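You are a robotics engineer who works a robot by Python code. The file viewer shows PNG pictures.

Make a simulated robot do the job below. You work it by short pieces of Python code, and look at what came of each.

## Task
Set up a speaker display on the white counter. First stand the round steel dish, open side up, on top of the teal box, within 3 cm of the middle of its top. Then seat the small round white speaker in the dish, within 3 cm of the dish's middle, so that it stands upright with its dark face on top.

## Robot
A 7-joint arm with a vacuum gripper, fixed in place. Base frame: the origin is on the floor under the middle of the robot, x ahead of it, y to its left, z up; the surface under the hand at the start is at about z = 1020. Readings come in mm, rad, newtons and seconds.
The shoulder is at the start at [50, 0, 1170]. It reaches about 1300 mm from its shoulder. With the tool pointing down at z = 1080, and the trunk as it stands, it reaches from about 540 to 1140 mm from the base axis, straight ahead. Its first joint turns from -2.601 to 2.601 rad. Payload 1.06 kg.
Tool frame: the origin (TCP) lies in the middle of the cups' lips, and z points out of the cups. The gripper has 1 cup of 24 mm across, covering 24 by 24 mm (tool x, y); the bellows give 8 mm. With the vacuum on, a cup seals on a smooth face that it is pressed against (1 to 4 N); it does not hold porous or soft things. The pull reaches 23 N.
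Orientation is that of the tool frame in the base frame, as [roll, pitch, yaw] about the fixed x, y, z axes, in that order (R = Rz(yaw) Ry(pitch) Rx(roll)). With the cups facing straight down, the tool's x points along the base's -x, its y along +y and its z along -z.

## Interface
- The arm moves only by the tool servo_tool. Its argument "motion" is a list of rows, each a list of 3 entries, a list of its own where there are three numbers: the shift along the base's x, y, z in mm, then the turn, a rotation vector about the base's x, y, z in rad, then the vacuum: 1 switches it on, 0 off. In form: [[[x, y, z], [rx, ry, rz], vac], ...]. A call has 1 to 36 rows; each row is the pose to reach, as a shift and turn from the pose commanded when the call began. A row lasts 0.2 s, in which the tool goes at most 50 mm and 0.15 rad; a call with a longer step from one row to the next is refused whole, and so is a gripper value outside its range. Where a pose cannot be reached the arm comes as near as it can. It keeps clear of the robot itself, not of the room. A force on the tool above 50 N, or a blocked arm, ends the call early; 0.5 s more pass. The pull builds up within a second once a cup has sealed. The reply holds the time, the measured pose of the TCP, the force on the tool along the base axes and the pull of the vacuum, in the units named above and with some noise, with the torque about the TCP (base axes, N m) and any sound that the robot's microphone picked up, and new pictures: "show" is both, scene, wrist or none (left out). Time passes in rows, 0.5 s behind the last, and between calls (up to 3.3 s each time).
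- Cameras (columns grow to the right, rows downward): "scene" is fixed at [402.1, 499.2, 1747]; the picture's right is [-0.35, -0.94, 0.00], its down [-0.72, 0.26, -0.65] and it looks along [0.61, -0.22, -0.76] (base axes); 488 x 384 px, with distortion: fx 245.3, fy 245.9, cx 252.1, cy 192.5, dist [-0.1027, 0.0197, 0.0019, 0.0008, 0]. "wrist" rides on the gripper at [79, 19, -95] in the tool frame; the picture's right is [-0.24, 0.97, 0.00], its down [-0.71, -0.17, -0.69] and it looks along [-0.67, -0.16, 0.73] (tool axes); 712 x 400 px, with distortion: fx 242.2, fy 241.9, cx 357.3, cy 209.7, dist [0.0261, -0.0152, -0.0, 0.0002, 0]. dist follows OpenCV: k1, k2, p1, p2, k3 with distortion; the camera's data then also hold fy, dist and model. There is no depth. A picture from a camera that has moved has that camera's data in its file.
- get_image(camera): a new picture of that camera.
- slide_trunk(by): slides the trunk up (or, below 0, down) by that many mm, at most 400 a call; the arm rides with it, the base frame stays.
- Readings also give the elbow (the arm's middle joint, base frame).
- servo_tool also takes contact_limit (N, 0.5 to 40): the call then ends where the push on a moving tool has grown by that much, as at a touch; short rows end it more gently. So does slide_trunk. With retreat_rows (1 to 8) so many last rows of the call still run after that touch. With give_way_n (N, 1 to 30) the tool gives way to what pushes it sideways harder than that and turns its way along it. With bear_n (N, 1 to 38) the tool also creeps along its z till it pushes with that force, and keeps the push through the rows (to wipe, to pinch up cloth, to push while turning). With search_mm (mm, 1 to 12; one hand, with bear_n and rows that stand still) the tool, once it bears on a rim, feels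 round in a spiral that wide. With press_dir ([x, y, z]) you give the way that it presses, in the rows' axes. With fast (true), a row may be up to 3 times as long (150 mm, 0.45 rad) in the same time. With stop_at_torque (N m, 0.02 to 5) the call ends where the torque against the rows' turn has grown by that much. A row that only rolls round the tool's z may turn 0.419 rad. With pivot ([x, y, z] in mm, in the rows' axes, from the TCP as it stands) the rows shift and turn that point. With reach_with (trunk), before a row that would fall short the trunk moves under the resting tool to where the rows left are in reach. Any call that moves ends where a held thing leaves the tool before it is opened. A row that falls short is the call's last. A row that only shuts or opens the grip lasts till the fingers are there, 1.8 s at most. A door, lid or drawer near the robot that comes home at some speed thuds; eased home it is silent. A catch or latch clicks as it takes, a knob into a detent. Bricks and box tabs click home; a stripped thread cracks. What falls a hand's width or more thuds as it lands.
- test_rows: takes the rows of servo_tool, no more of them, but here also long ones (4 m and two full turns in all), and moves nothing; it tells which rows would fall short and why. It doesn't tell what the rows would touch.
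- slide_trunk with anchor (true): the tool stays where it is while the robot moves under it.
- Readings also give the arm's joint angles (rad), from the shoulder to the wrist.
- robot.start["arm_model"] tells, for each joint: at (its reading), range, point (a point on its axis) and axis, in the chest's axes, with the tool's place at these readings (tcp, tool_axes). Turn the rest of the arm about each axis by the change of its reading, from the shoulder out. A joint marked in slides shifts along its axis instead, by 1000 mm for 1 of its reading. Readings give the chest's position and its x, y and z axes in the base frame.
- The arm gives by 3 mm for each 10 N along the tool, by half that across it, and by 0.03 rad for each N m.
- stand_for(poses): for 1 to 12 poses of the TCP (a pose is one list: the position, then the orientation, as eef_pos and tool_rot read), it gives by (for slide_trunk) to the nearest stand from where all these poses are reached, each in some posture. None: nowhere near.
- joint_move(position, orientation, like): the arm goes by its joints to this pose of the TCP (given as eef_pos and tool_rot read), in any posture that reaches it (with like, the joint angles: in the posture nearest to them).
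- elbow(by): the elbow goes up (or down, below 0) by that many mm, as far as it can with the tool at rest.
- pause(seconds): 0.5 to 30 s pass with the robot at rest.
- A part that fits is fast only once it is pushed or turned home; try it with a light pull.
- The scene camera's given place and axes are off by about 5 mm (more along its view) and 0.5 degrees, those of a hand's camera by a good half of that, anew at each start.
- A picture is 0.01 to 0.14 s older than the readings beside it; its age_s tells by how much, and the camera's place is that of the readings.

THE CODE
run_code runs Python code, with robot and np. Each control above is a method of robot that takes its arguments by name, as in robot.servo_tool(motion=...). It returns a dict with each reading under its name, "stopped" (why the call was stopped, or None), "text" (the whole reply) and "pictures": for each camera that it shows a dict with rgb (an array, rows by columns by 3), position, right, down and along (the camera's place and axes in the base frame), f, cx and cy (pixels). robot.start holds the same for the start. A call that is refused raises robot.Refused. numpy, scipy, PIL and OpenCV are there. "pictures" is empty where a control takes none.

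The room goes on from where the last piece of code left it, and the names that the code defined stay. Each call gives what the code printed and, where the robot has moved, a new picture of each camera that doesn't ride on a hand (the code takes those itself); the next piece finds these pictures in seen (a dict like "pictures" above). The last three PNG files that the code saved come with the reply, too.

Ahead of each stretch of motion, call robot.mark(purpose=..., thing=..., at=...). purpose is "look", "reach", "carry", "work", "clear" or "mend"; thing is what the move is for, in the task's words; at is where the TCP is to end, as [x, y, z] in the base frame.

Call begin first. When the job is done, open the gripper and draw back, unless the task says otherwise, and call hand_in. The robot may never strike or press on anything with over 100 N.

Request:
begin()

```text
The code runs in /workdir/runs/start0.
clock: 0.0
eef_pos: [767.4, -39.0, 1256.0]
tool_rot: [-3.141, 0.001, 3.141]
ft_force: [0.7, -0.4, 0.1]
wrist_torque: [0.0, 0.01, 0.01]
pull: 0.0
joint angles: [0.054, 1.943, 0.136, 0.155, 0.0, -1.943, -0.054]
elbow: [676.4, -35.7, 1412.3]
trunk travel left (down, up): [-665.0, 45.0]
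chest position: [-0.3, 0.3, 1170.3]
chest axes: [[1.0, 0.0, 0.0], [0.0, 1.0, 0.0], [0.0, 0.0, 1.0]]
at 0 s; pictures: scene
```

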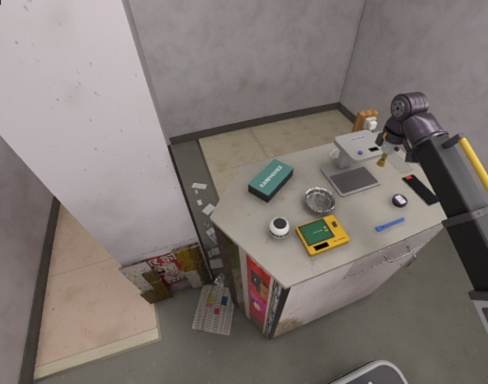

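```python
import numpy as np, cv2
from PIL import Image
print({k:(v if k not in('pictures',) else None) for k,v in robot.start.items()})
s=robot.get_image(camera='scene'); w=robot.get_image(camera='wrist')
print(s.keys())
for r in (s,w):
    for k,p in r['pictures'].items():
        print(k,{a:b for a,b in p.items() if a!='rgb'})
S=s['pictures']['scene']; W=w['pictures']['wrist']
Image.fromarray(S['rgb'][110:290,200:450]).resize((1500,1080),Image.BICUBIC).save('s.png')
Image.fromarray(W['rgb']).resize((1424,800),Image.BICUBIC).save('w.png')
```

```text
{'stopped': None, 'text': 'clock: 0.0\neef_pos: [767.4, -39.0, 1256.0]\ntool_rot: [-3.141, 0.001, 3.141]\nft_force: [0.7, -0.4, 0.1]\nwrist_torque: [0.0, 0.01, 0.01]\npull: 0.0\njoint angles: [0.054, 1.943, 0.136, 0.155, 0.0, -1.943, -0.054]\nelbow: [676.4, -35.7, 1412.3]\ntrunk travel left (down, up): [-665.0, 45.0]\nchest position: [-0.3, 0.3, 1170.3]\nchest axes: [[1.0, 0.0, 0.0], [0.0, 1.0, 0.0], [0.0, 0.0, 1.0]]', 'clock': 0.0, 'eef_pos': [767.4, -39.0, 1256.0], 'tool_rot': [-3.141, 0.001, 3.141], 'ft_force': [0.7, -0.4, 0.1], 'wrist_torque': [0.0, 0.01, 0.01], 'pull': 0.0, 'joint angles': [0.054, 1.943, 0.136, 0.155, 0.0, -1.943, -0.054], 'elbow': [676.4, -35.7, 1412.3], 'trunk travel left (down, up)': [-665.0, 45.0], 'chest position': [-0.3, 0.3, 1170.3], 'chest axes': [[1.0, 0.0, 0.0], [0.0, 1.0, 0.0], [0.0, 0.0, 1.0]], 'pictures': None, 'arm_model': {'at': [0.05463, 1.94185, 0.13579, 0.15568, 0.0, -1.94168, -0.05463], 'range': [[-2.56563, 2.56563], [0.66323, 2.40855], [0.0, 0.31416], [0.0, 0.31416], [-2.86234, 2.86234], [-2.00713, 2.00713], [-3.00197, 3.00197]], 'point': [[50.0, 0.0, -129.9], [50.0, 0.0, 0.1], [511.3, -25.3, 179.8], [674.7, -34.2, 243.5], [674.7, -34.2, 243.5], [767.7, -39.3, 279.7], [767.7, -39.3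, 214.7]], 'axis': [[0.0, 0.0, -1.0], [-0.0546, -0.9985, 0.0], [0.9306, -0.0509, 0.3626], [0.9306, -0.0509, 0.3626], [0.9306, -0.0509, 0.3626], [-0.0546, -0.9985, 0.0], [0.0001, 0.0, -1.0]], 'slides': [False, False, True, True, False, False, False], 'tcp': [767.8, -39.3, 86.7], 'tool_axes': [[-1.0, 0.0, -0.0001], [0.0, 1.0, 0.0], [0.0001, 0.0, -1.0]]}}
dict_keys(['stopped', 'text', 'taken', 'pictures'])
scene {'position': array([ 402.1,  499.2, 1747. ]), 'right': array([-0.3459, -0.9383,  0.    ]), 'down': array([-0.7159,  0.2639, -0.6464]), 'along': array([ 0.6065, -0.2236, -0.763 ]), 'f': 245.3, 'cx': 252.1, 'cy': 192.5, 'fy': 245.9, 'dist': array([-0.1027,  0.0197,  0.0019,  0.0008,  0.    ]), 'model': 'radial', 'age_s': 0.073}
wrist {'position': array([ 687.3,  -19.1, 1352. ]), 'right': array([ 2.35e-01,  9.72e-01, -5.00e-04]), 'down': array([ 0.7076, -0.1707,  0.6856]), 'along': array([ 0.6664, -0.1615, -0.7279]), 'f': 242.2, 'cx': 357.3, 'cy': 209.7, 'fy': 241.9, 'dist': array([ 0.0261, -0.0152, -0.    ,  0.0002,  0.    ]), 'model': 'radial', 'age_s': 0.07}
at 0 s; pictures: s.png, w.png
```

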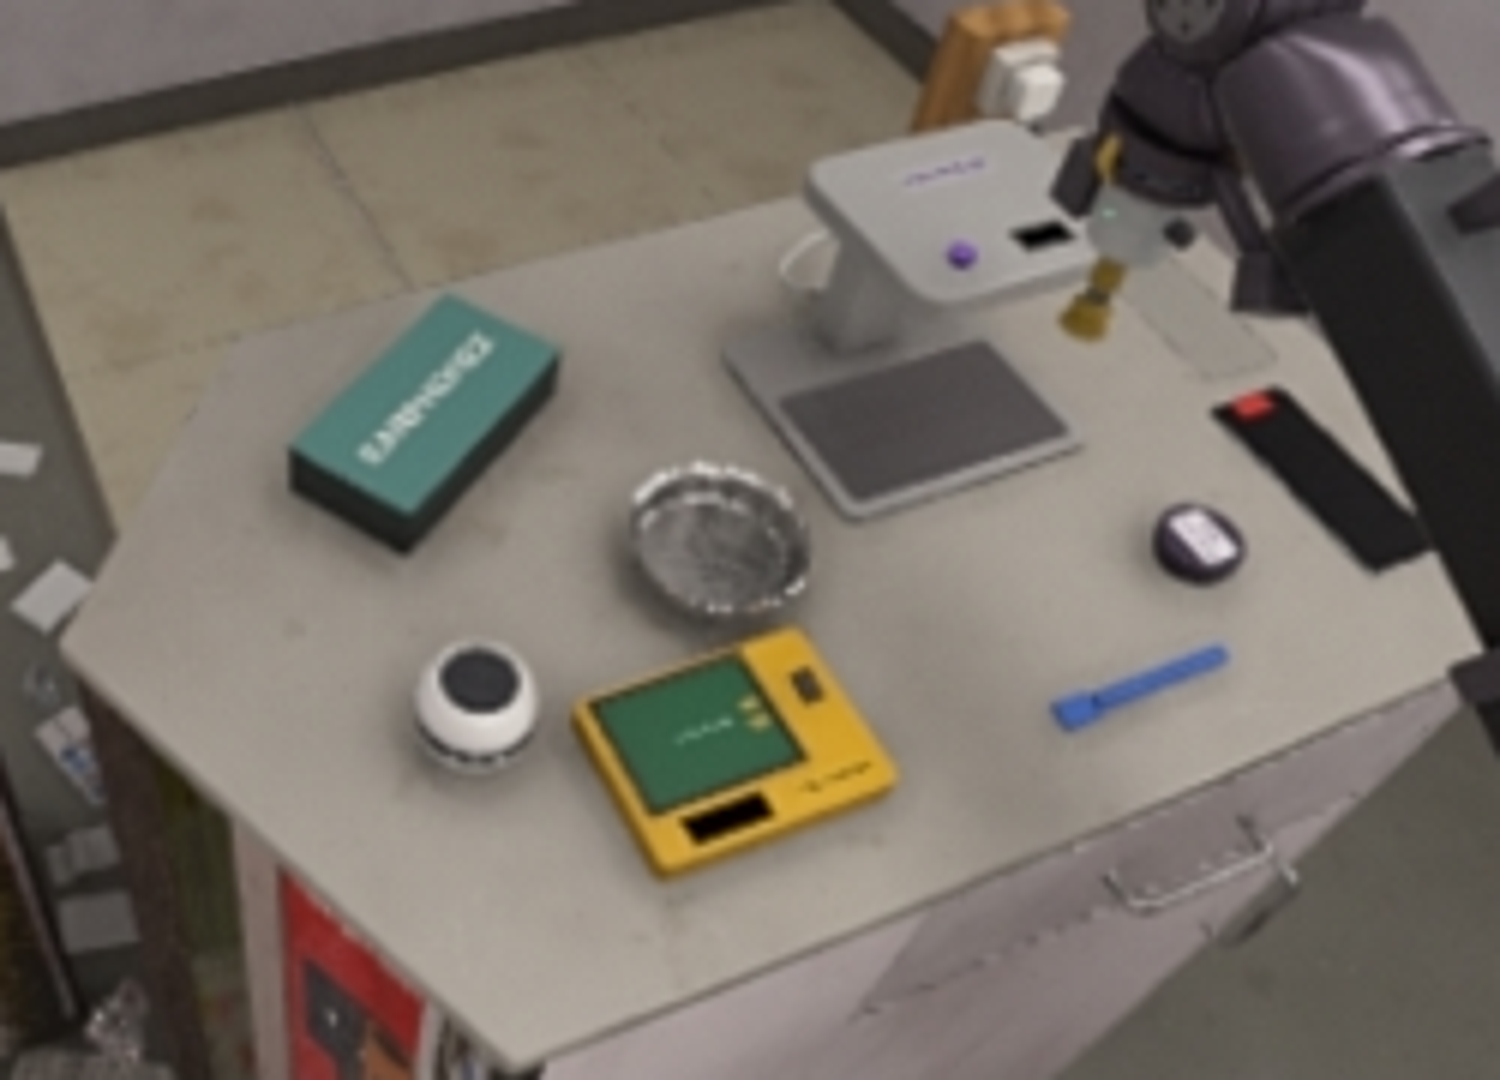

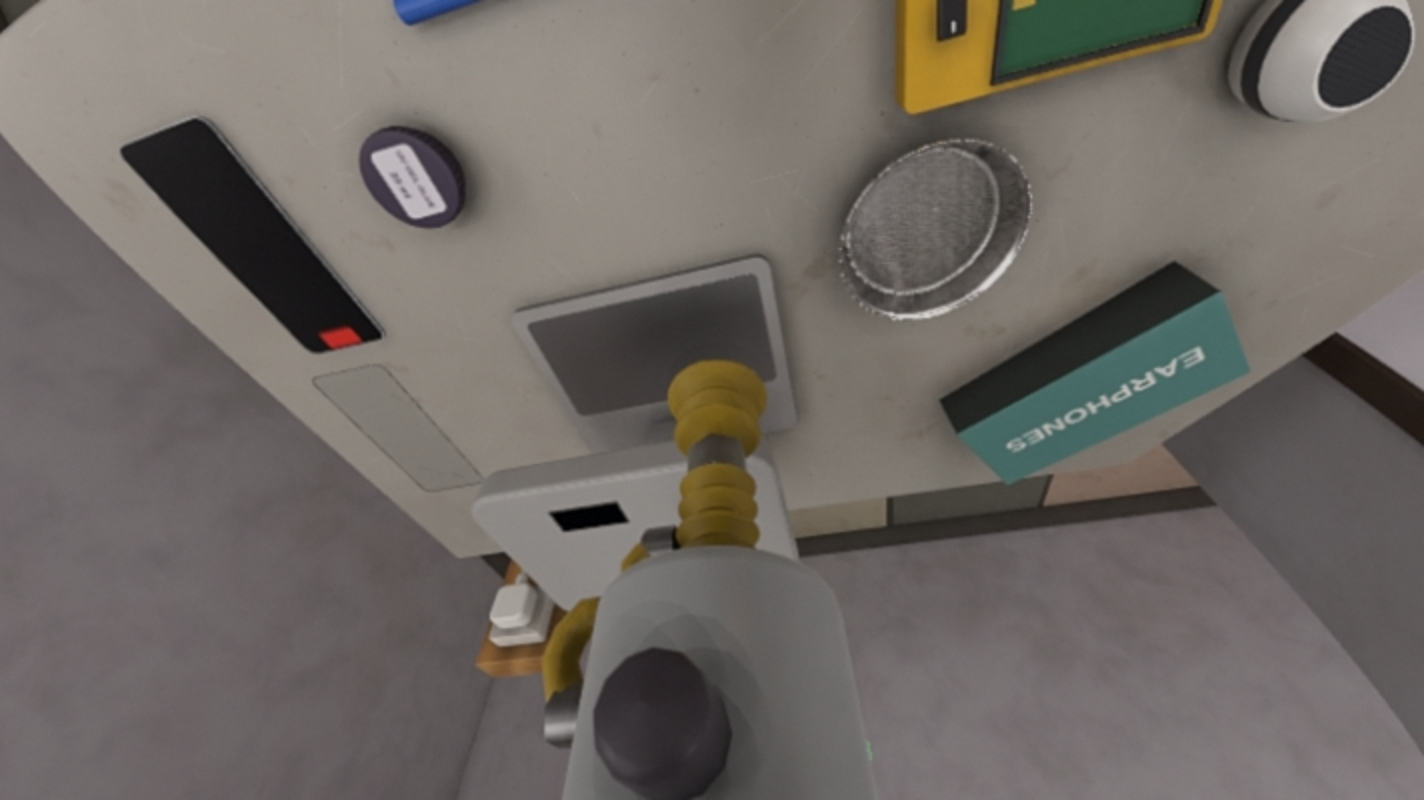

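```python
def grab(cam,n=6):
    ps=[robot.get_image(camera=cam)['pictures'][cam] for _ in range(n)]
    p=dict(ps[0]); p['rgb']=np.mean([q['rgb'].astype(float) for q in ps],0).round().astype(np.uint8); return p
S=grab('scene');W=grab('wrist')
def K(p): return np.array([[p['f'],0,p['cx']],[0,p['fy'],p['cy']],[0,0,1.]])
def Rm(p): return np.array([p['right'],p['down'],p['along']])
def ray(p,uv):
    x=cv2.undistortPointsIter(np.array([[uv]],float),K(p),np.array(p['dist']),None,None,(cv2.TERM_CRITERIA_COUNT,50,1e-9))[0,0]
    d=Rm(p).T@np.array([x[0],x[1],1]); return d/np.linalg.norm(d)
def onz(p,uv,z):
    d=ray(p,uv); o=np.array(p['position']); return o+d*(z-o[2])/d[2]
def proj(p,X):
    X=np.atleast_2d(np.array(X,float)); c=(X-p['position'])@Rm(p).T
    return cv2.projectPoints(c,np.zeros(3),np.zeros(3),K(p),np.array(p['dist']))[0][:,0]
def tri(*obs):
    A=np.zeros((3,3));b=np.zeros(3)
    for p,uv in obs:
        d=ray(p,uv);M=np.eye(3)-np.outer(d,d);A+=M;b+=M@p['position']
    X=np.linalg.solve(A,b)
    return X.round(1),[round(float(np.linalg.norm(np.cross(X-p['position'],ray(p,uv)))),1) for p,uv in obs]
from PIL import ImageDraw
def crop(p,x0,y0,x1,y1,k,name,pts=None,step=10):
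    im=Image.fromarray(p['rgb'][y0:y1,x0:x1]).resize(((x1-x0)*k,(y1-y0)*k),Image.BICUBIC)
    d=ImageDraw.Draw(im)
    for x in range((x0//step+1)*step,x1,step):
        X=(x-x0+.5)*k; d.line([X,0,X,8],fill='red'); d.text((X+2,8),str(x),fill='red')
    for y in range((y0//step+1)*step,y1,step):
        Y=(y-y0+.5)*k; d.line([0,Y,8,Y],fill='red'); d.text((10,Y-5),str(y),fill='red')
    if pts is not None:
        for u,v in pts:
            X=(u-x0+.5)*k;Y=(v-y0+.5)*k; d.ellipse([X-1.5,Y-1.5,X+1.5,Y+1.5],fill='magenta')
    im.save(name)
crop(S,240,150,360,260,10,'s.png')
crop(W,410,0,712,250,5,'w.png')
```

```text
at 0 s; pictures: s.png, w.png
```

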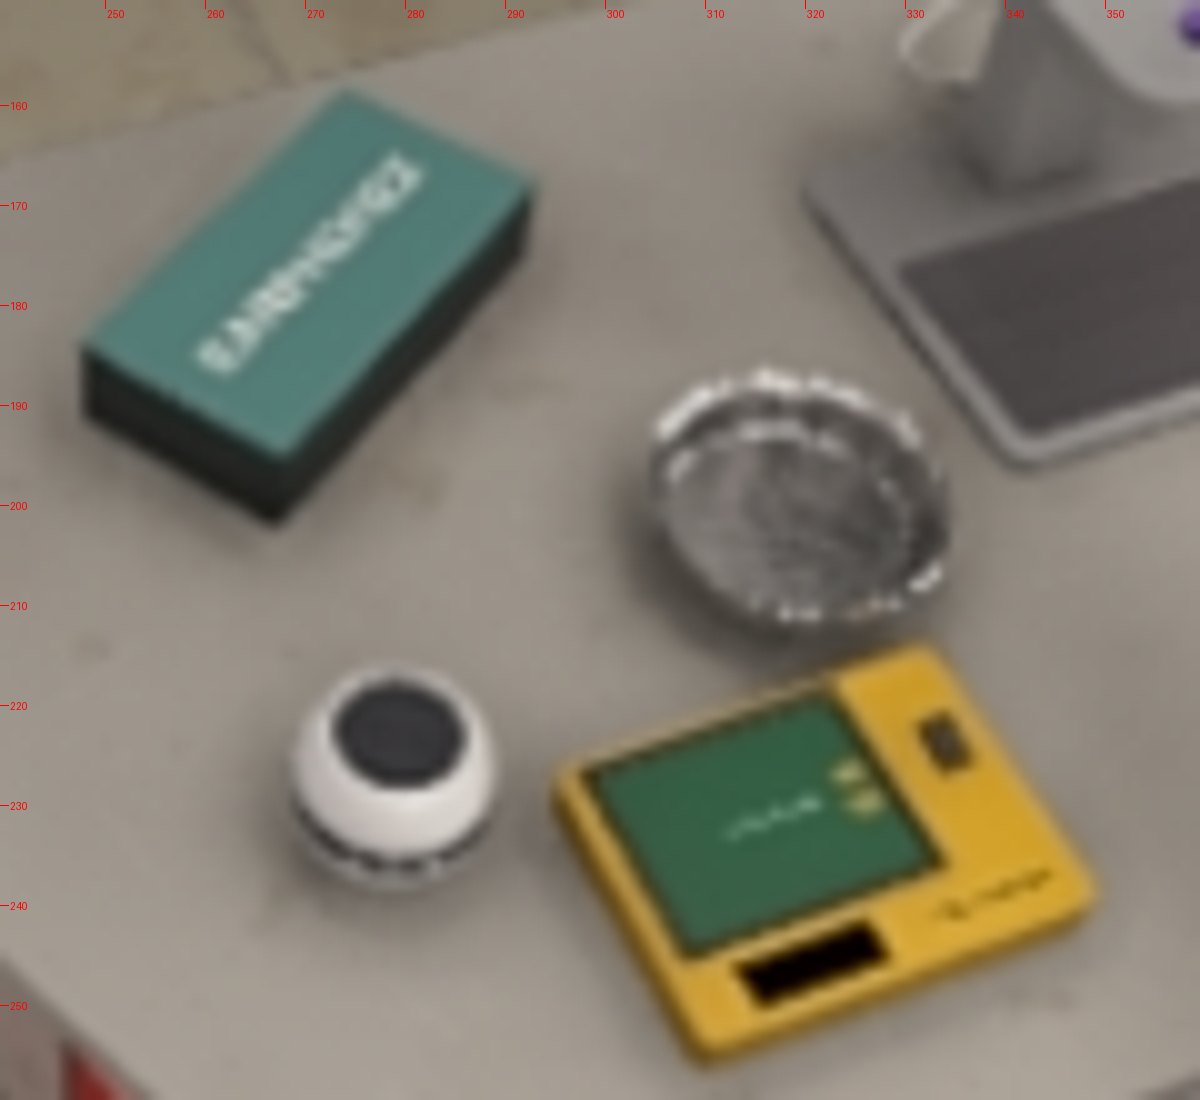

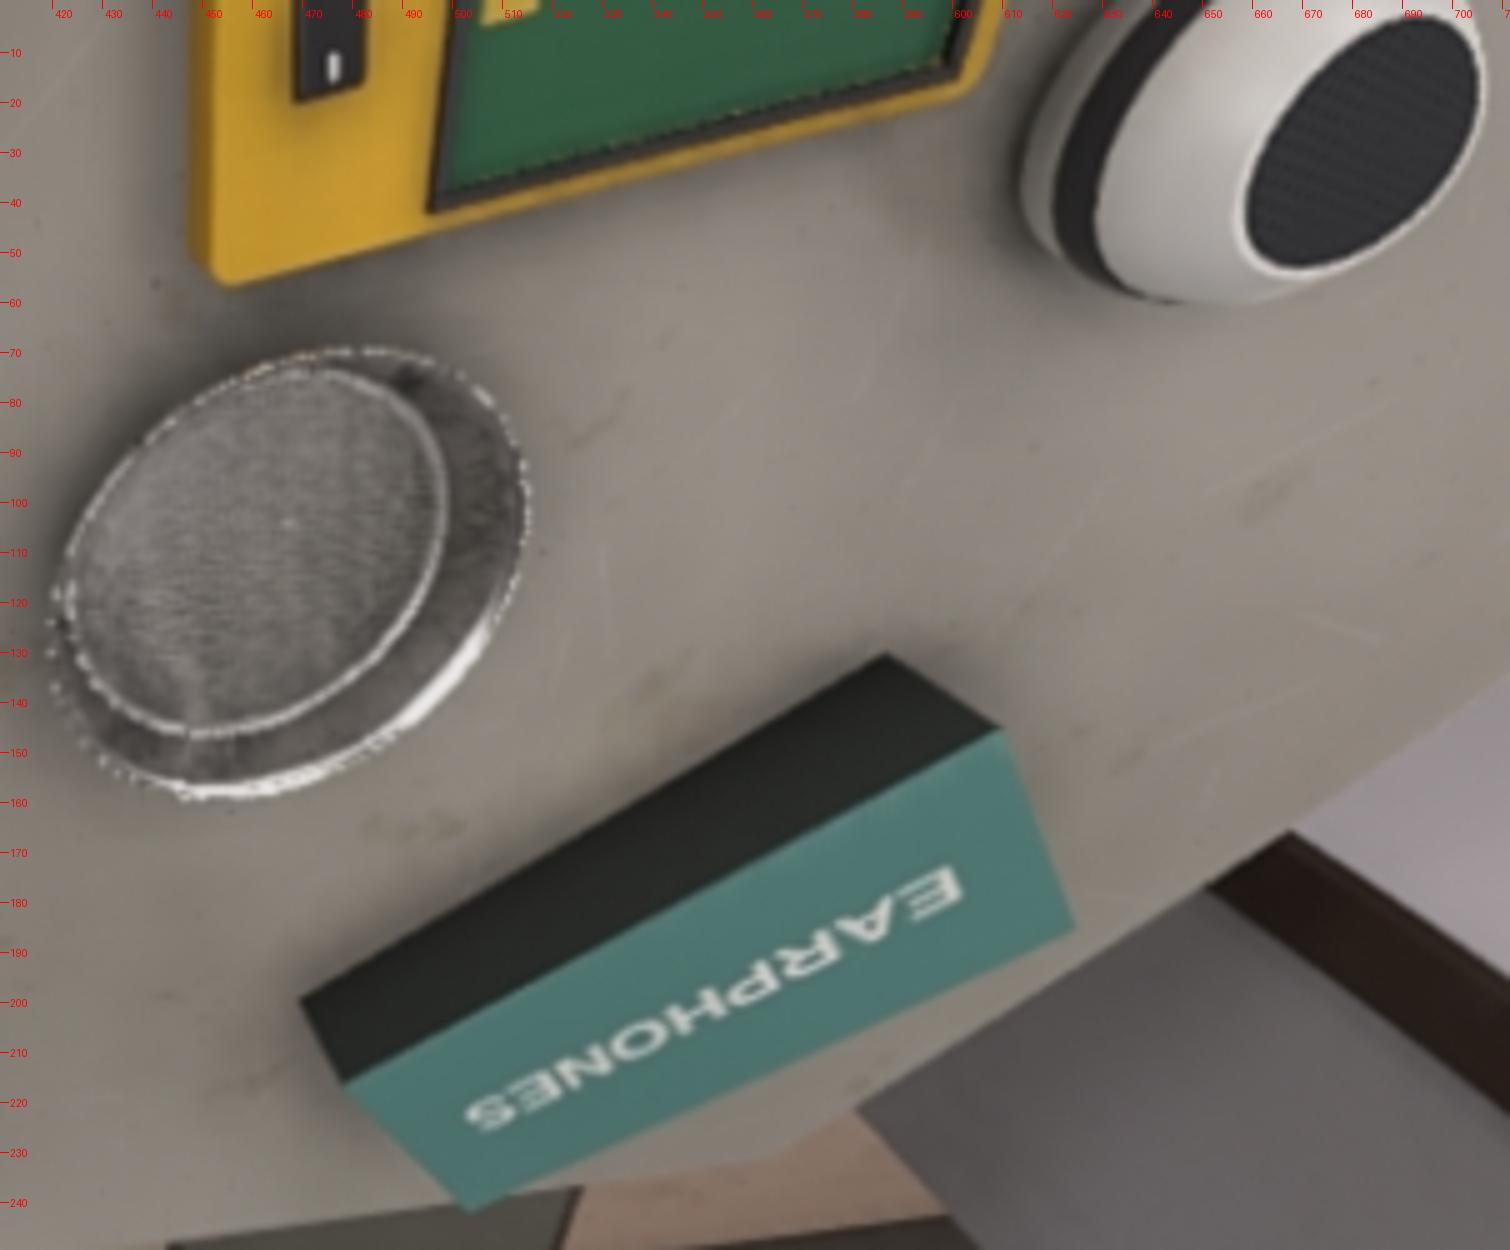

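```python
def sc(x,y): return (240+x/10-.5,150+y/10-.5)
def wc(x,y): return (410+x/5-.5,y/5-.5)
pairs={'A':(sc(283,460),wc(1003,728)),'B':(sc(540,182),wc(342,1086)),'C':(sc(345,85),wc(470,1215)),'D':(sc(80,346),wc(1077,929)),
'Abot':(sc(275,530),wc(886,652)),'Bbot':(sc(525,258),wc(298,998)),'spk':(sc(400,733),wc(1363,141)),'grn1':(sc(828,686),wc(427,214)),'grn2':(sc(578,772),wc(958,80))}
for k,(a,b) in pairs.items(): print(k,tri((S,a),(W,b)), onz(W,b,1020).round(1))
from scipy.optimize import least_squares
def fitcirc(obs,x0,fixz=None):
    def f(x):
        r=[]
        z=x[2] if fixz is None else fixz
        for p,pts in obs:
            for uv in pts:
                X=onz(p,uv,z); r.append(np.hypot(X[0]-x[0],X[1]-x[1])-x[3])
        return np.array(r)
    o=least_squares(f,x0); return o.x.round(1),np.std(o.fun).round(2)
rimW=[wc(*a) for a in [(370,349),(484,392),(530,490),(512,590),(440,706),(330,776),(225,800),(110,768),(52,680),(55,590),(140,445),(260,368)]]
rimS=[sc(*a) for a in [(770,370),(690,400),(647,470),(675,560),(790,618),(880,610),(938,578),(951,510),(915,428),(840,382)]]
print('rim',fitcirc([(S,rimS),(W,rimW)],[850,150,1040,50]))
flW=[wc(*a) for a in [(310,372),(400,400),(444,490),(424,600),(340,690),(215,735),(120,705),(71,610)]]
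flS=[sc(*a) for a in [(680,463),(770,428),(835,442),(890,485),(905,530)]]
print('floor',fitcirc([(S,flS),(W,flW)],[850,150,1020,40]))
spW=[wc(*a) for a in [(1420,14),(1480,90),(1440,195),(1370,252),(1305,269),(1245,205),(1280,108),(1345,40)]]
spS=[sc(*a) for a in [(398,678),(333,730),(402,790),(468,735)]]
print('spk',fitcirc([(S,spS),(W,spW)],[850,150,1020,40]))
```

```text
A (array([ 907.8,  253.3, 1072. ]), [1.4, 1.4]) [ 950.9  304.8 1020. ]
B (array([1001.1,  104.2, 1074.4]), [0.6, 0.6]) [1063.7  128.4 1020. ]
C (array([1079.4,  154. , 1074.9]), [0.6, 0.6]) [1158.3  188.5 1020. ]
D (array([ 984.9,  302.8, 1071.9]), [1.5, 1.5]) [1042.6  363.7 1020. ]
Abot (array([ 909. ,  253.6, 1028.9]), [0.6, 0.6]) [ 915.9  261.4 1020. ]
Bbot (array([1001.6,  104.6, 1031. ]), [0.4, 0.4]) [1012.9  108.9 1020. ]
spk (array([ 782.4,  264.7, 1079.5]), [0.5, 0.5]) [ 803.8  327.  1020. ]
grn1 (array([ 765.7,  107.2, 1049.2]), [1.0, 1.0]) [ 774.4  119.9 1020. ]
grn2 (array([ 765.1,  204.9, 1050.2]), [1.5, 1.5]) [ 774.5  228.1 1020. ]
rim (array([ 838.1,   79.5, 1060.1,   56.1]), np.float64(1.72))
floor (array([ 839.1,   79.6, 1041.1,   45.3]), np.float64(0.76))
spk (array([ 782.4,  265.3, 1080.9,   22.1]), np.float64(0.92))
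at 0 s; pictures: none, as the robot has not moved
```

```python
def s6(x,y): return (200+x/6-.5,110+y/6-.5)
def w2(x,y): return (x/2-.5,y/2-.5)
print('disp',tri((S,s6(1042,236)),(W,w2(589,517))))
print('base corner',tri((S,s6(853,520)),(W,w2(766,258))))
print('red',tri((S,s6(1253,405)),(W,w2(340,337))))
z=tri((S,s6(1042,236)),(W,w2(589,517)))[0][2]
for a in [(930,300),(808,175),(1000,120)]: print(onz(S,s6(*a),z).round())
print('tcp in scene',proj(S,[767.4,-39,1256]),s6(1085,325))
print('tcp in wrist',proj(W,[767.4,-39,1256]),w2(717,397))
print(robot.stand_for(poses=[[838,80,1035,np.pi,0,np.pi],[993,204,1080,np.pi,0,np.pi],[993,204,1220,np.pi,0,np.pi],[782,265,1080,np.pi,0,np.pi]])['text'])
print(robot.test_rows(motion=[[[71,119,-120],[0,0,0],0],[[71,119,-225],[0,0,0],0],[[71,119,-120],[0,0,0],0],[[226,243,-120],[0,0,0],0],[[226,243,-180],[0,0,0],0],[[15,304,-120],[0,0,0],0],[[15,304,-180],[0,0,0],0]])['text'])
```

```text
disp (array([ 877.5, -133.6, 1201.6]), [0.3, 0.3])
base corner (array([ 833.5,  -20.6, 1038.8]), [2.1, 2.1])
red (array([ 822.4, -350.5, 1036.3]), [2.8, 2.8])
[ 853.  -34. 1202.]
[ 974.  -31. 1202.]
[ 983. -185. 1202.]
tcp in scene [[378.14242867 163.89649857]] (380.33333333333337, 163.66666666666666)
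tcp in wrist [[356.39748281 198.71691056]] (358.0, 198.0)
by: 0.0
every row is in reach
at 0 s; pictures: scene
```

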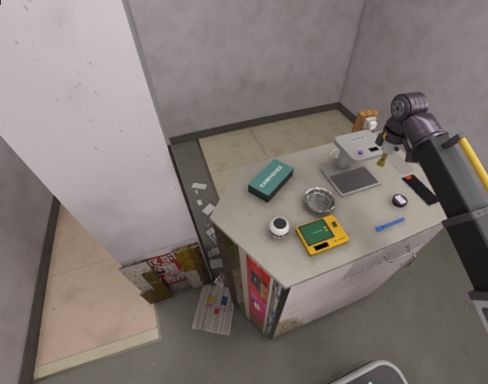

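```python
cmd=np.array([767.4,-39.0,1256.0])
def bez(P,n=200):
    P=[np.array(p,float) for p in P]; t=np.linspace(0,1,n)[:,None]
    while len(P)>1: P=[(1-t)*a+t*b for a,b in zip(P[:-1],P[1:])]
    return P[0]
def resample(path,vmax=40,nmin=3):
    s=np.r_[0,np.cumsum(np.linalg.norm(np.diff(path,axis=0),axis=1))]; L=s[-1]
    n=max(nmin,int(np.ceil(L*1.5/vmax)))
    u=np.arange(1,n+1)/n; q=L*(3*u**2-2*u**3)
    return np.stack([np.interp(q,s,path[:,i]) for i in range(3)],1)
def go(ctrl,vac,vmax=40,path=None,**kw):
    global cmd
    pts=resample(bez([cmd]+list(ctrl)) if path is None else path,vmax)
    r=robot.servo_tool(motion=[[(p-cmd).round(2).tolist(),[0,0,0],vac] for p in pts],**kw)
    cmd=pts[-1].copy() if not r['stopped'] else np.array(r['eef_pos'])
    print(r['text']); return r
robot.mark(purpose='reach',thing='round steel dish',at=[838,80,1110])
r=go([(790,40,1256),(838,80,1240),(838,80,1110)],0)
W1=grab('wrist');S1=grab('scene')
Image.fromarray(W1['rgb']).resize((1424,800),Image.BICUBIC).save('w.png')
crop(S1,240,120,400,260,8,'s.png')
```

```text
clock: 2.3
eef_pos: [839.9, 80.8, 1111.2]
tool_rot: [-3.141, 0.001, 3.141]
ft_force: [0.3, 0.2, -0.4]
wrist_torque: [0.0, 0.0, -0.03]
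pull: 0.1
joint angles: [-0.101, 1.737, 0.154, 0.171, 0.0, -1.737, 0.101]
elbow: [741.1, 69.1, 1286.0]
joints allow a turn about the tool's z of: [2.793, -2.967]
trunk travel left (down, up): [-665.0, 45.0]
chest position: [-0.3, 0.4, 1170.3]
chest axes: [[1.0, 0.0, 0.0], [0.0, 1.0, -0.0001], [0.0, 0.0001, 1.0]]
at 2 s; pictures: scene, w.png, s.png
```

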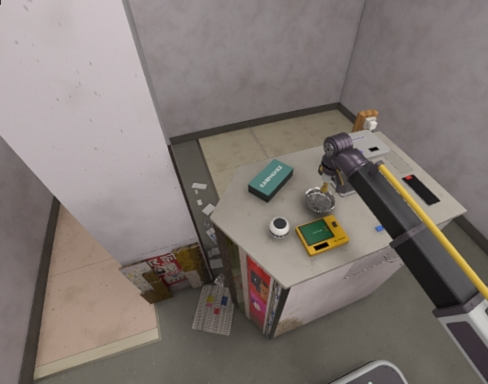

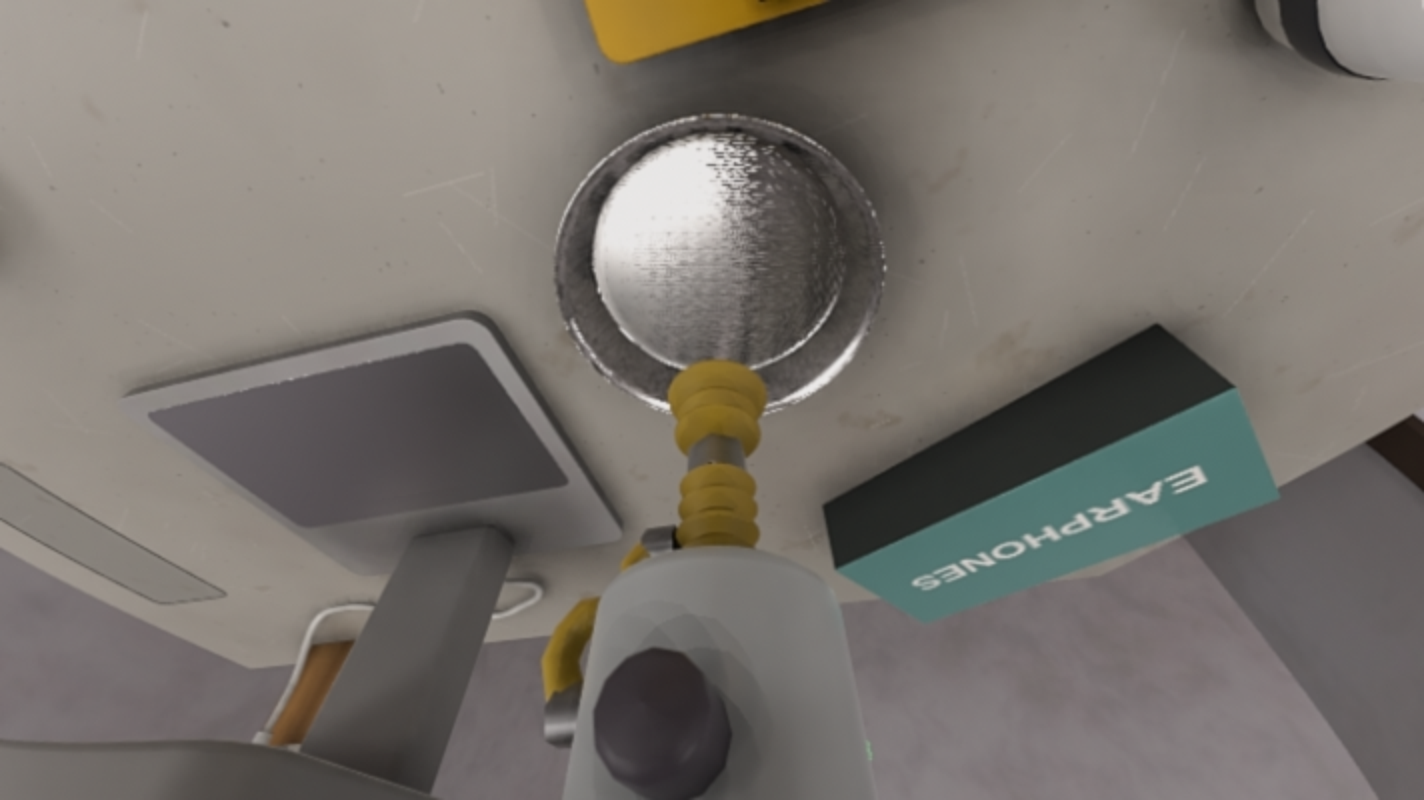

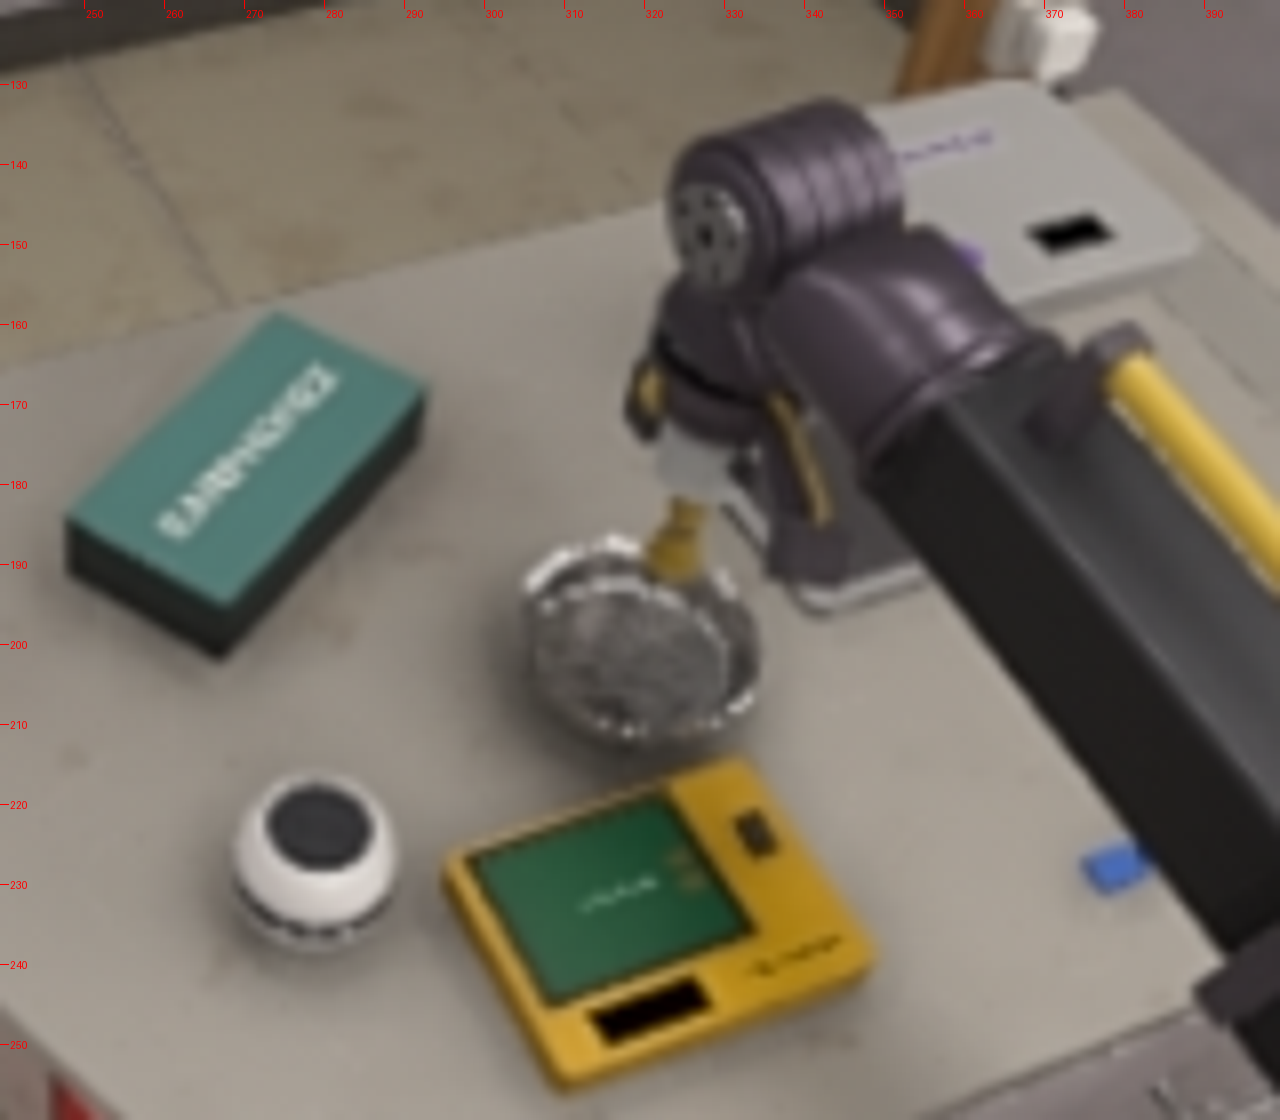

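```python
print({a:b for a,b in W1.items() if a!='rgb'})
rimW1=[w2(*a) for a in [(720,114),(630,138),(570,205),(555,265),(568,330),(620,385),(810,395),(865,335),(886,265),(865,192),(800,132)]]
flW1=[w2(*a) for a in [(720,132),(640,160),(594,255),(610,315),(660,360),(790,352),(830,310),(845,262)]]
print('rim',fitcirc([(W1,rimW1),(W,rimW)],[850,80,1040,50]))
print('rim3',fitcirc([(W1,rimW1),(W,rimW),(S,rimS)],[850,80,1040,50]))
print('floor',fitcirc([(W1,flW1),(W,flW)],[850,80,1040,50]))
p1={'A':w2(1237,388),'B':w2(836,570),'C':w2(926,623),'D':w2(1279,497),'Abot':w2(1157,323),'Bbot':w2(823,507)}
for k in p1: print(k,tri((W1,p1[k]),(W,pairs[k][1])),tri((W1,p1[k]),(S,pairs[k][0])),tri((W1,p1[k]),(S,pairs[k][0]),(W,pairs[k][1])))
print(proj(S1,[839.9,80.8,1111.2]),(240+673/8-.5,120+565/8-.5))
crop(W1,260,40,460,240,6,'w.png')
```

```text
{'position': array([ 759.7,  100.9, 1203.9]), 'right': array([2.364e-01, 9.716e-01, 3.000e-04]), 'down': array([ 0.7071, -0.1723,  0.6858]), 'along': array([ 0.6664, -0.1619, -0.7278]), 'f': 242.2, 'cx': 357.3, 'cy': 209.7, 'fy': 241.9, 'dist': array([ 0.0261, -0.0152, -0.    ,  0.0002,  0.    ]), 'model': 'radial', 'age_s': 0.062}
rim (array([ 843.8,   82.4, 1051.8,   56.6]), np.float64(0.69))
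rim3 (array([ 839.8,   80.6, 1058.2,   55.6]), np.float64(2.39))
floor (array([ 843.1,   82. , 1033.3,   46.7]), np.float64(0.42))
A (array([ 912.3,  256.6, 1068.6]), [0.7, 0.7]) (array([ 908.3,  252.7, 1070.7]), [1.0, 1.0]) (array([ 908.4,  253. , 1071.5]), [0.8, 1.6, 1.3])
B (array([1011.1,  107.8, 1066.2]), [0.1, 0.1]) (array([ 998.4,  106.4, 1074.7]), [1.7, 1.7]) (array([1001.4,  105.3, 1073.2]), [2.6, 1.4, 1.6])
C (array([1093.6,  159.5, 1065.2]), [0.6, 0.6]) (array([1078.5,  155.2, 1072.8]), [2.0, 2.0]) (array([1080. ,  154.9, 1072.9]), [2.9, 1.4, 1.9])
D (array([ 992.7,  308.8, 1066.5]), [0.9, 0.9]) (array([ 985.8,  302.2, 1069.7]), [0.8, 0.8]) (array([ 985.7,  302.6, 1070.9]), [1.0, 1.5, 1.8])
Abot (array([ 909.9,  253.5, 1028.4]), [0.6, 0.6]) (array([ 909.7,  253.1, 1027.7]), [0.5, 0.5]) (array([ 909.5,  253.3, 1028.4]), [0.6, 0.7, 0.8])
Bbot (array([1008. ,  107.2, 1025.6]), [0.5, 0.5]) (array([ 998.2,  106.9, 1033.7]), [0.6, 0.6]) (array([1001.3,  105.6, 1031.2]), [1.7, 0.7, 1.2])
[[321.63587222 188.82307494]] (323.625, 190.125)
at 2 s; pictures: w.png
```

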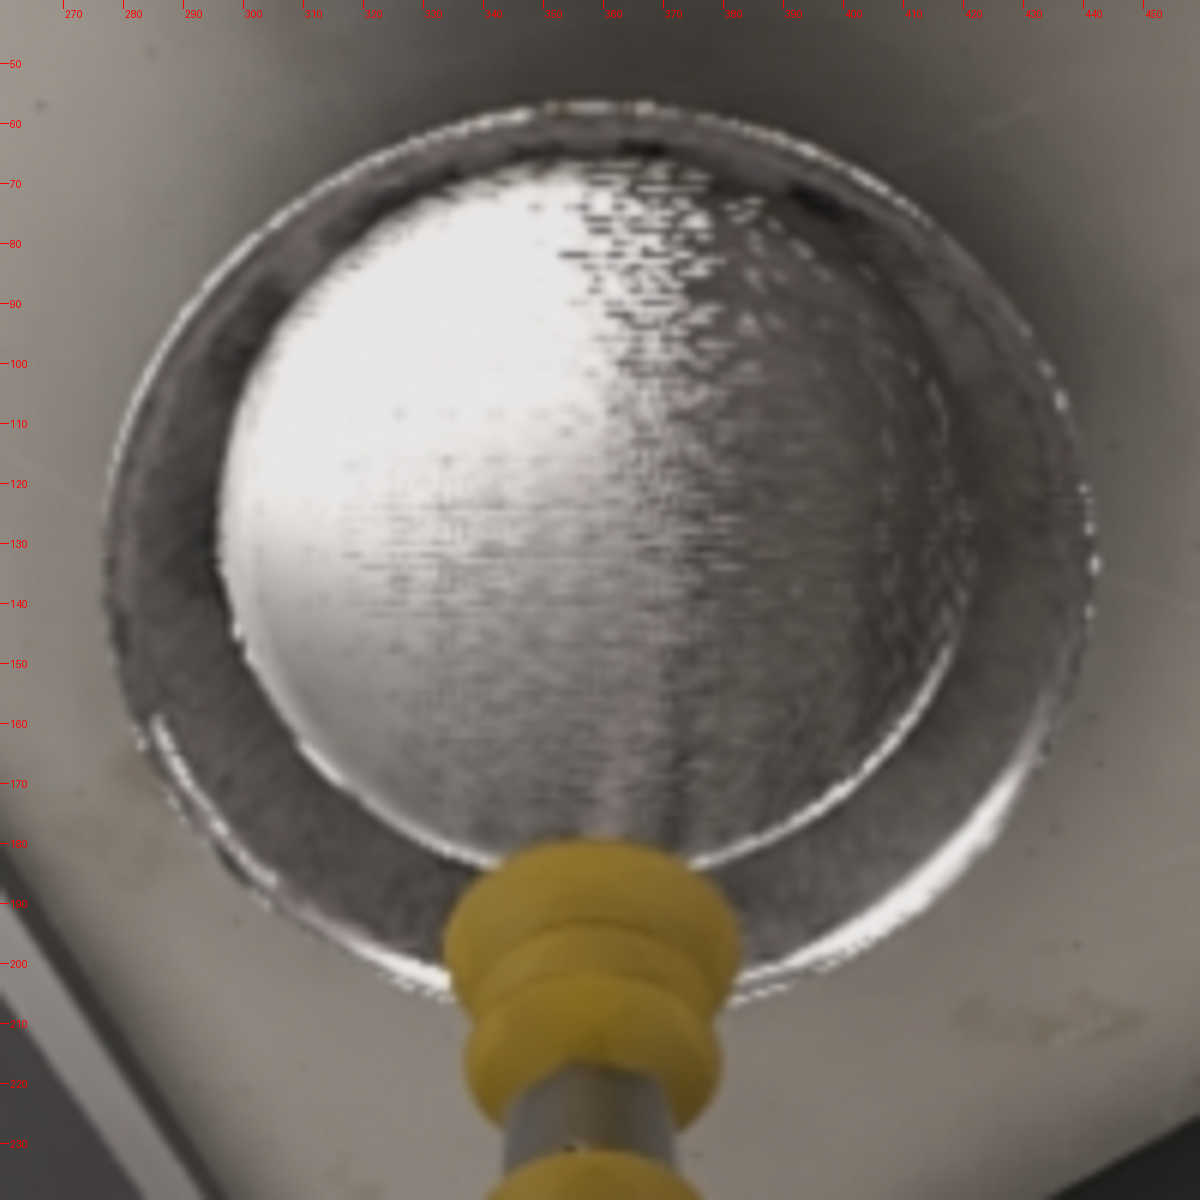

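```python
robot.mark(purpose='reach',thing='round steel dish',at=[841,81,1028])
r=go([(840.5,80.5,1085),(840.5,80.5,1048)],0)
def touch(dz,vac,lim=3,step=4):
    global cmd
    n=int(np.ceil(abs(dz)/step))
    r=robot.servo_tool(motion=[[[0,0,dz*(i+1)/n],[0,0,0],vac] for i in range(n)],contact_limit=lim)
    print(r['text'])
    cmd=np.array([cmd[0],cmd[1],r['eef_pos'][2]]) if r['stopped'] else cmd+[0,0,dz]
    return r
r=touch(-32,1,3)
W2=grab('wrist',3)
Image.fromarray(W2['rgb']).resize((1424,800),Image.BICUBIC).save('w.png')
```

```text
clock: 3.4
eef_pos: [841.1, 80.3, 1049.8]
tool_rot: [-3.141, 0.001, 3.141]
ft_force: [0.0, -0.1, 0.0]
wrist_torque: [0.01, -0.04, -0.01]
pull: 0.0
joint angles: [-0.101, 1.662, 0.15, 0.168, 0.0, -1.66, 0.101]
elbow: [742.7, 72.3, 1232.4]
joints allow a turn about the tool's z of: [2.793, -2.967]
trunk travel left (down, up): [-665.0, 45.0]
chest position: [-0.2, 0.4, 1170.3]
chest axes: [[1.0, 0.0, -0.0001], [0.0, 1.0, -0.0001], [0.0001, 0.0001, 1.0]]
clock: 5.1
eef_pos: [839.5, 80.2, 1030.4]
tool_rot: [-3.141, 0.001, 3.141]
ft_force: [0.2, -1.4, -0.6]
wrist_torque: [0.01, 0.0, 0.03]
pull: 22.6
joint angles: [-0.101, 1.639, 0.148, 0.168, 0.0, -1.639, 0.101]
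elbow: [743.0, 70.4, 1219.5]
joints allow a turn about the tool's z of: [2.793, -2.967]
trunk travel left (down, up): [-665.0, 45.0]
chest position: [-0.3, 0.4, 1170.3]
chest axes: [[1.0, 0.0, 0.0], [0.0, 1.0, -0.0001], [0.0, 0.0001, 1.0]]
stopped in row 6: the force on the tool changed by as much as was asked; the commanded pose now lies on the row's line, as far along as the tool got
at 5 s; pictures: scene, w.png
```

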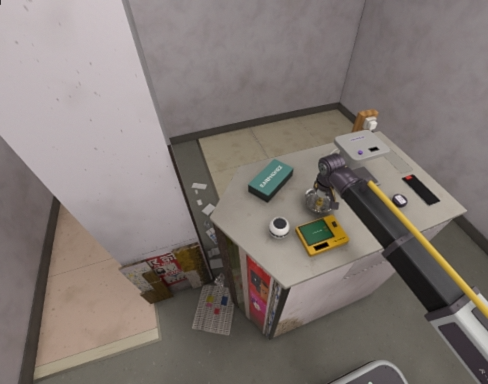

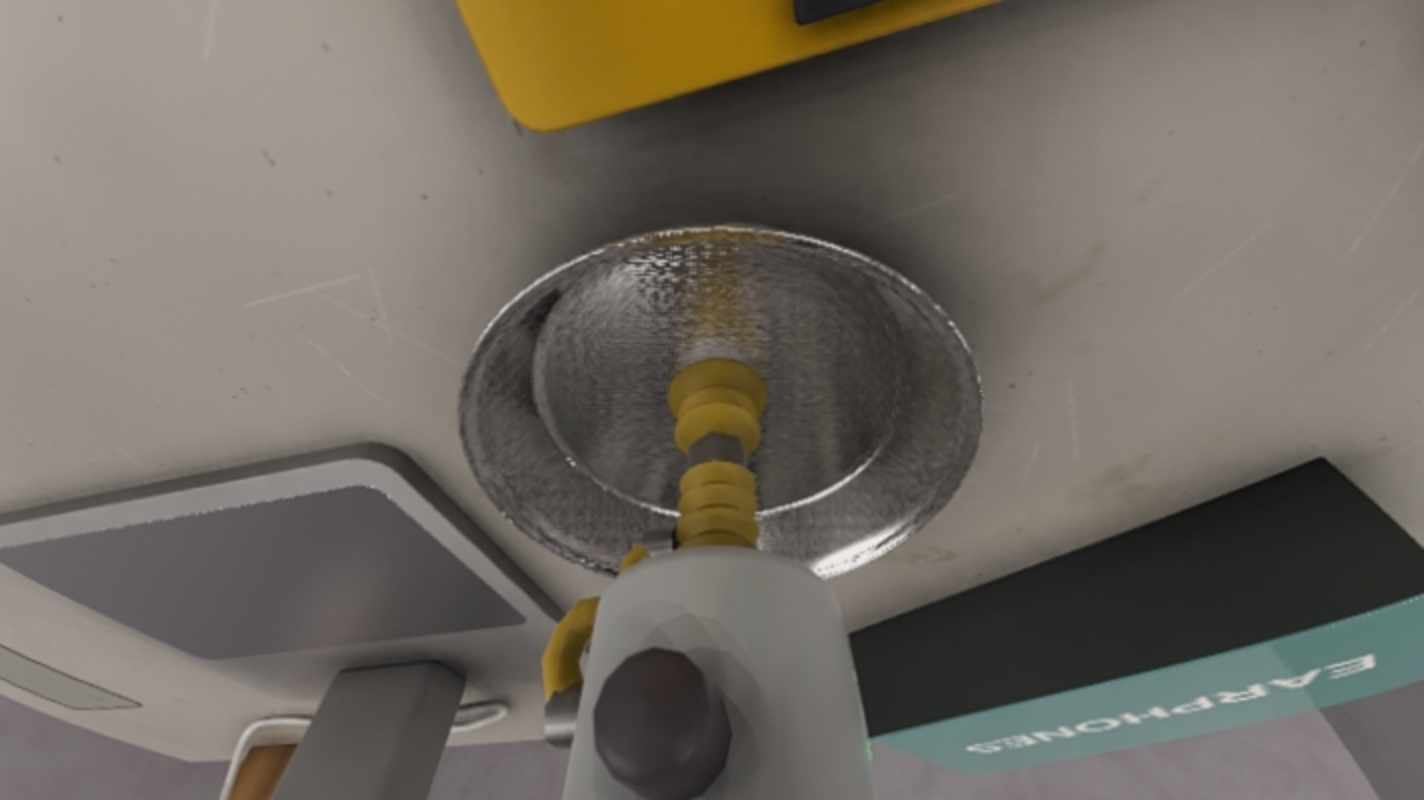

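```python
robot.mark(purpose='carry',thing='round steel dish',at=[996,205,1072])
r=go([(cmd[0],cmd[1],1135),(996,205,1160),(996,205,1098)],1,vmax=36)
W3=grab('wrist',4);S3=grab('scene')
print(W3['position'])
Image.fromarray(W3['rgb']).resize((1424,800),Image.BICUBIC).save('w.png')
crop(S3,230,120,370,260,8,'s.png')
```

```text
clock: 7.8
eef_pos: [995.8, 204.6, 1099.2]
tool_rot: [-3.141, 0.001, 3.141]
ft_force: [-0.1, -0.6, -1.3]
wrist_torque: [-0.02, 0.0, -0.04]
pull: 22.6
joint angles: [-0.213, 1.698, 0.239, 0.257, 0.0, -1.696, 0.213]
elbow: [901.1, 183.8, 1282.6]
joints allow a turn about the tool's z of: [2.793, -3.142]
trunk travel left (down, up): [-665.0, 45.0]
chest position: [-0.2, 0.4, 1170.3]
chest axes: [[1.0, 0.0, -0.0001], [0.0, 1.0, -0.0001], [0.0001, 0.0001, 1.0]]
[ 916.   224.9 1193.6]
at 8 s; pictures: scene, w.png, s.png
```

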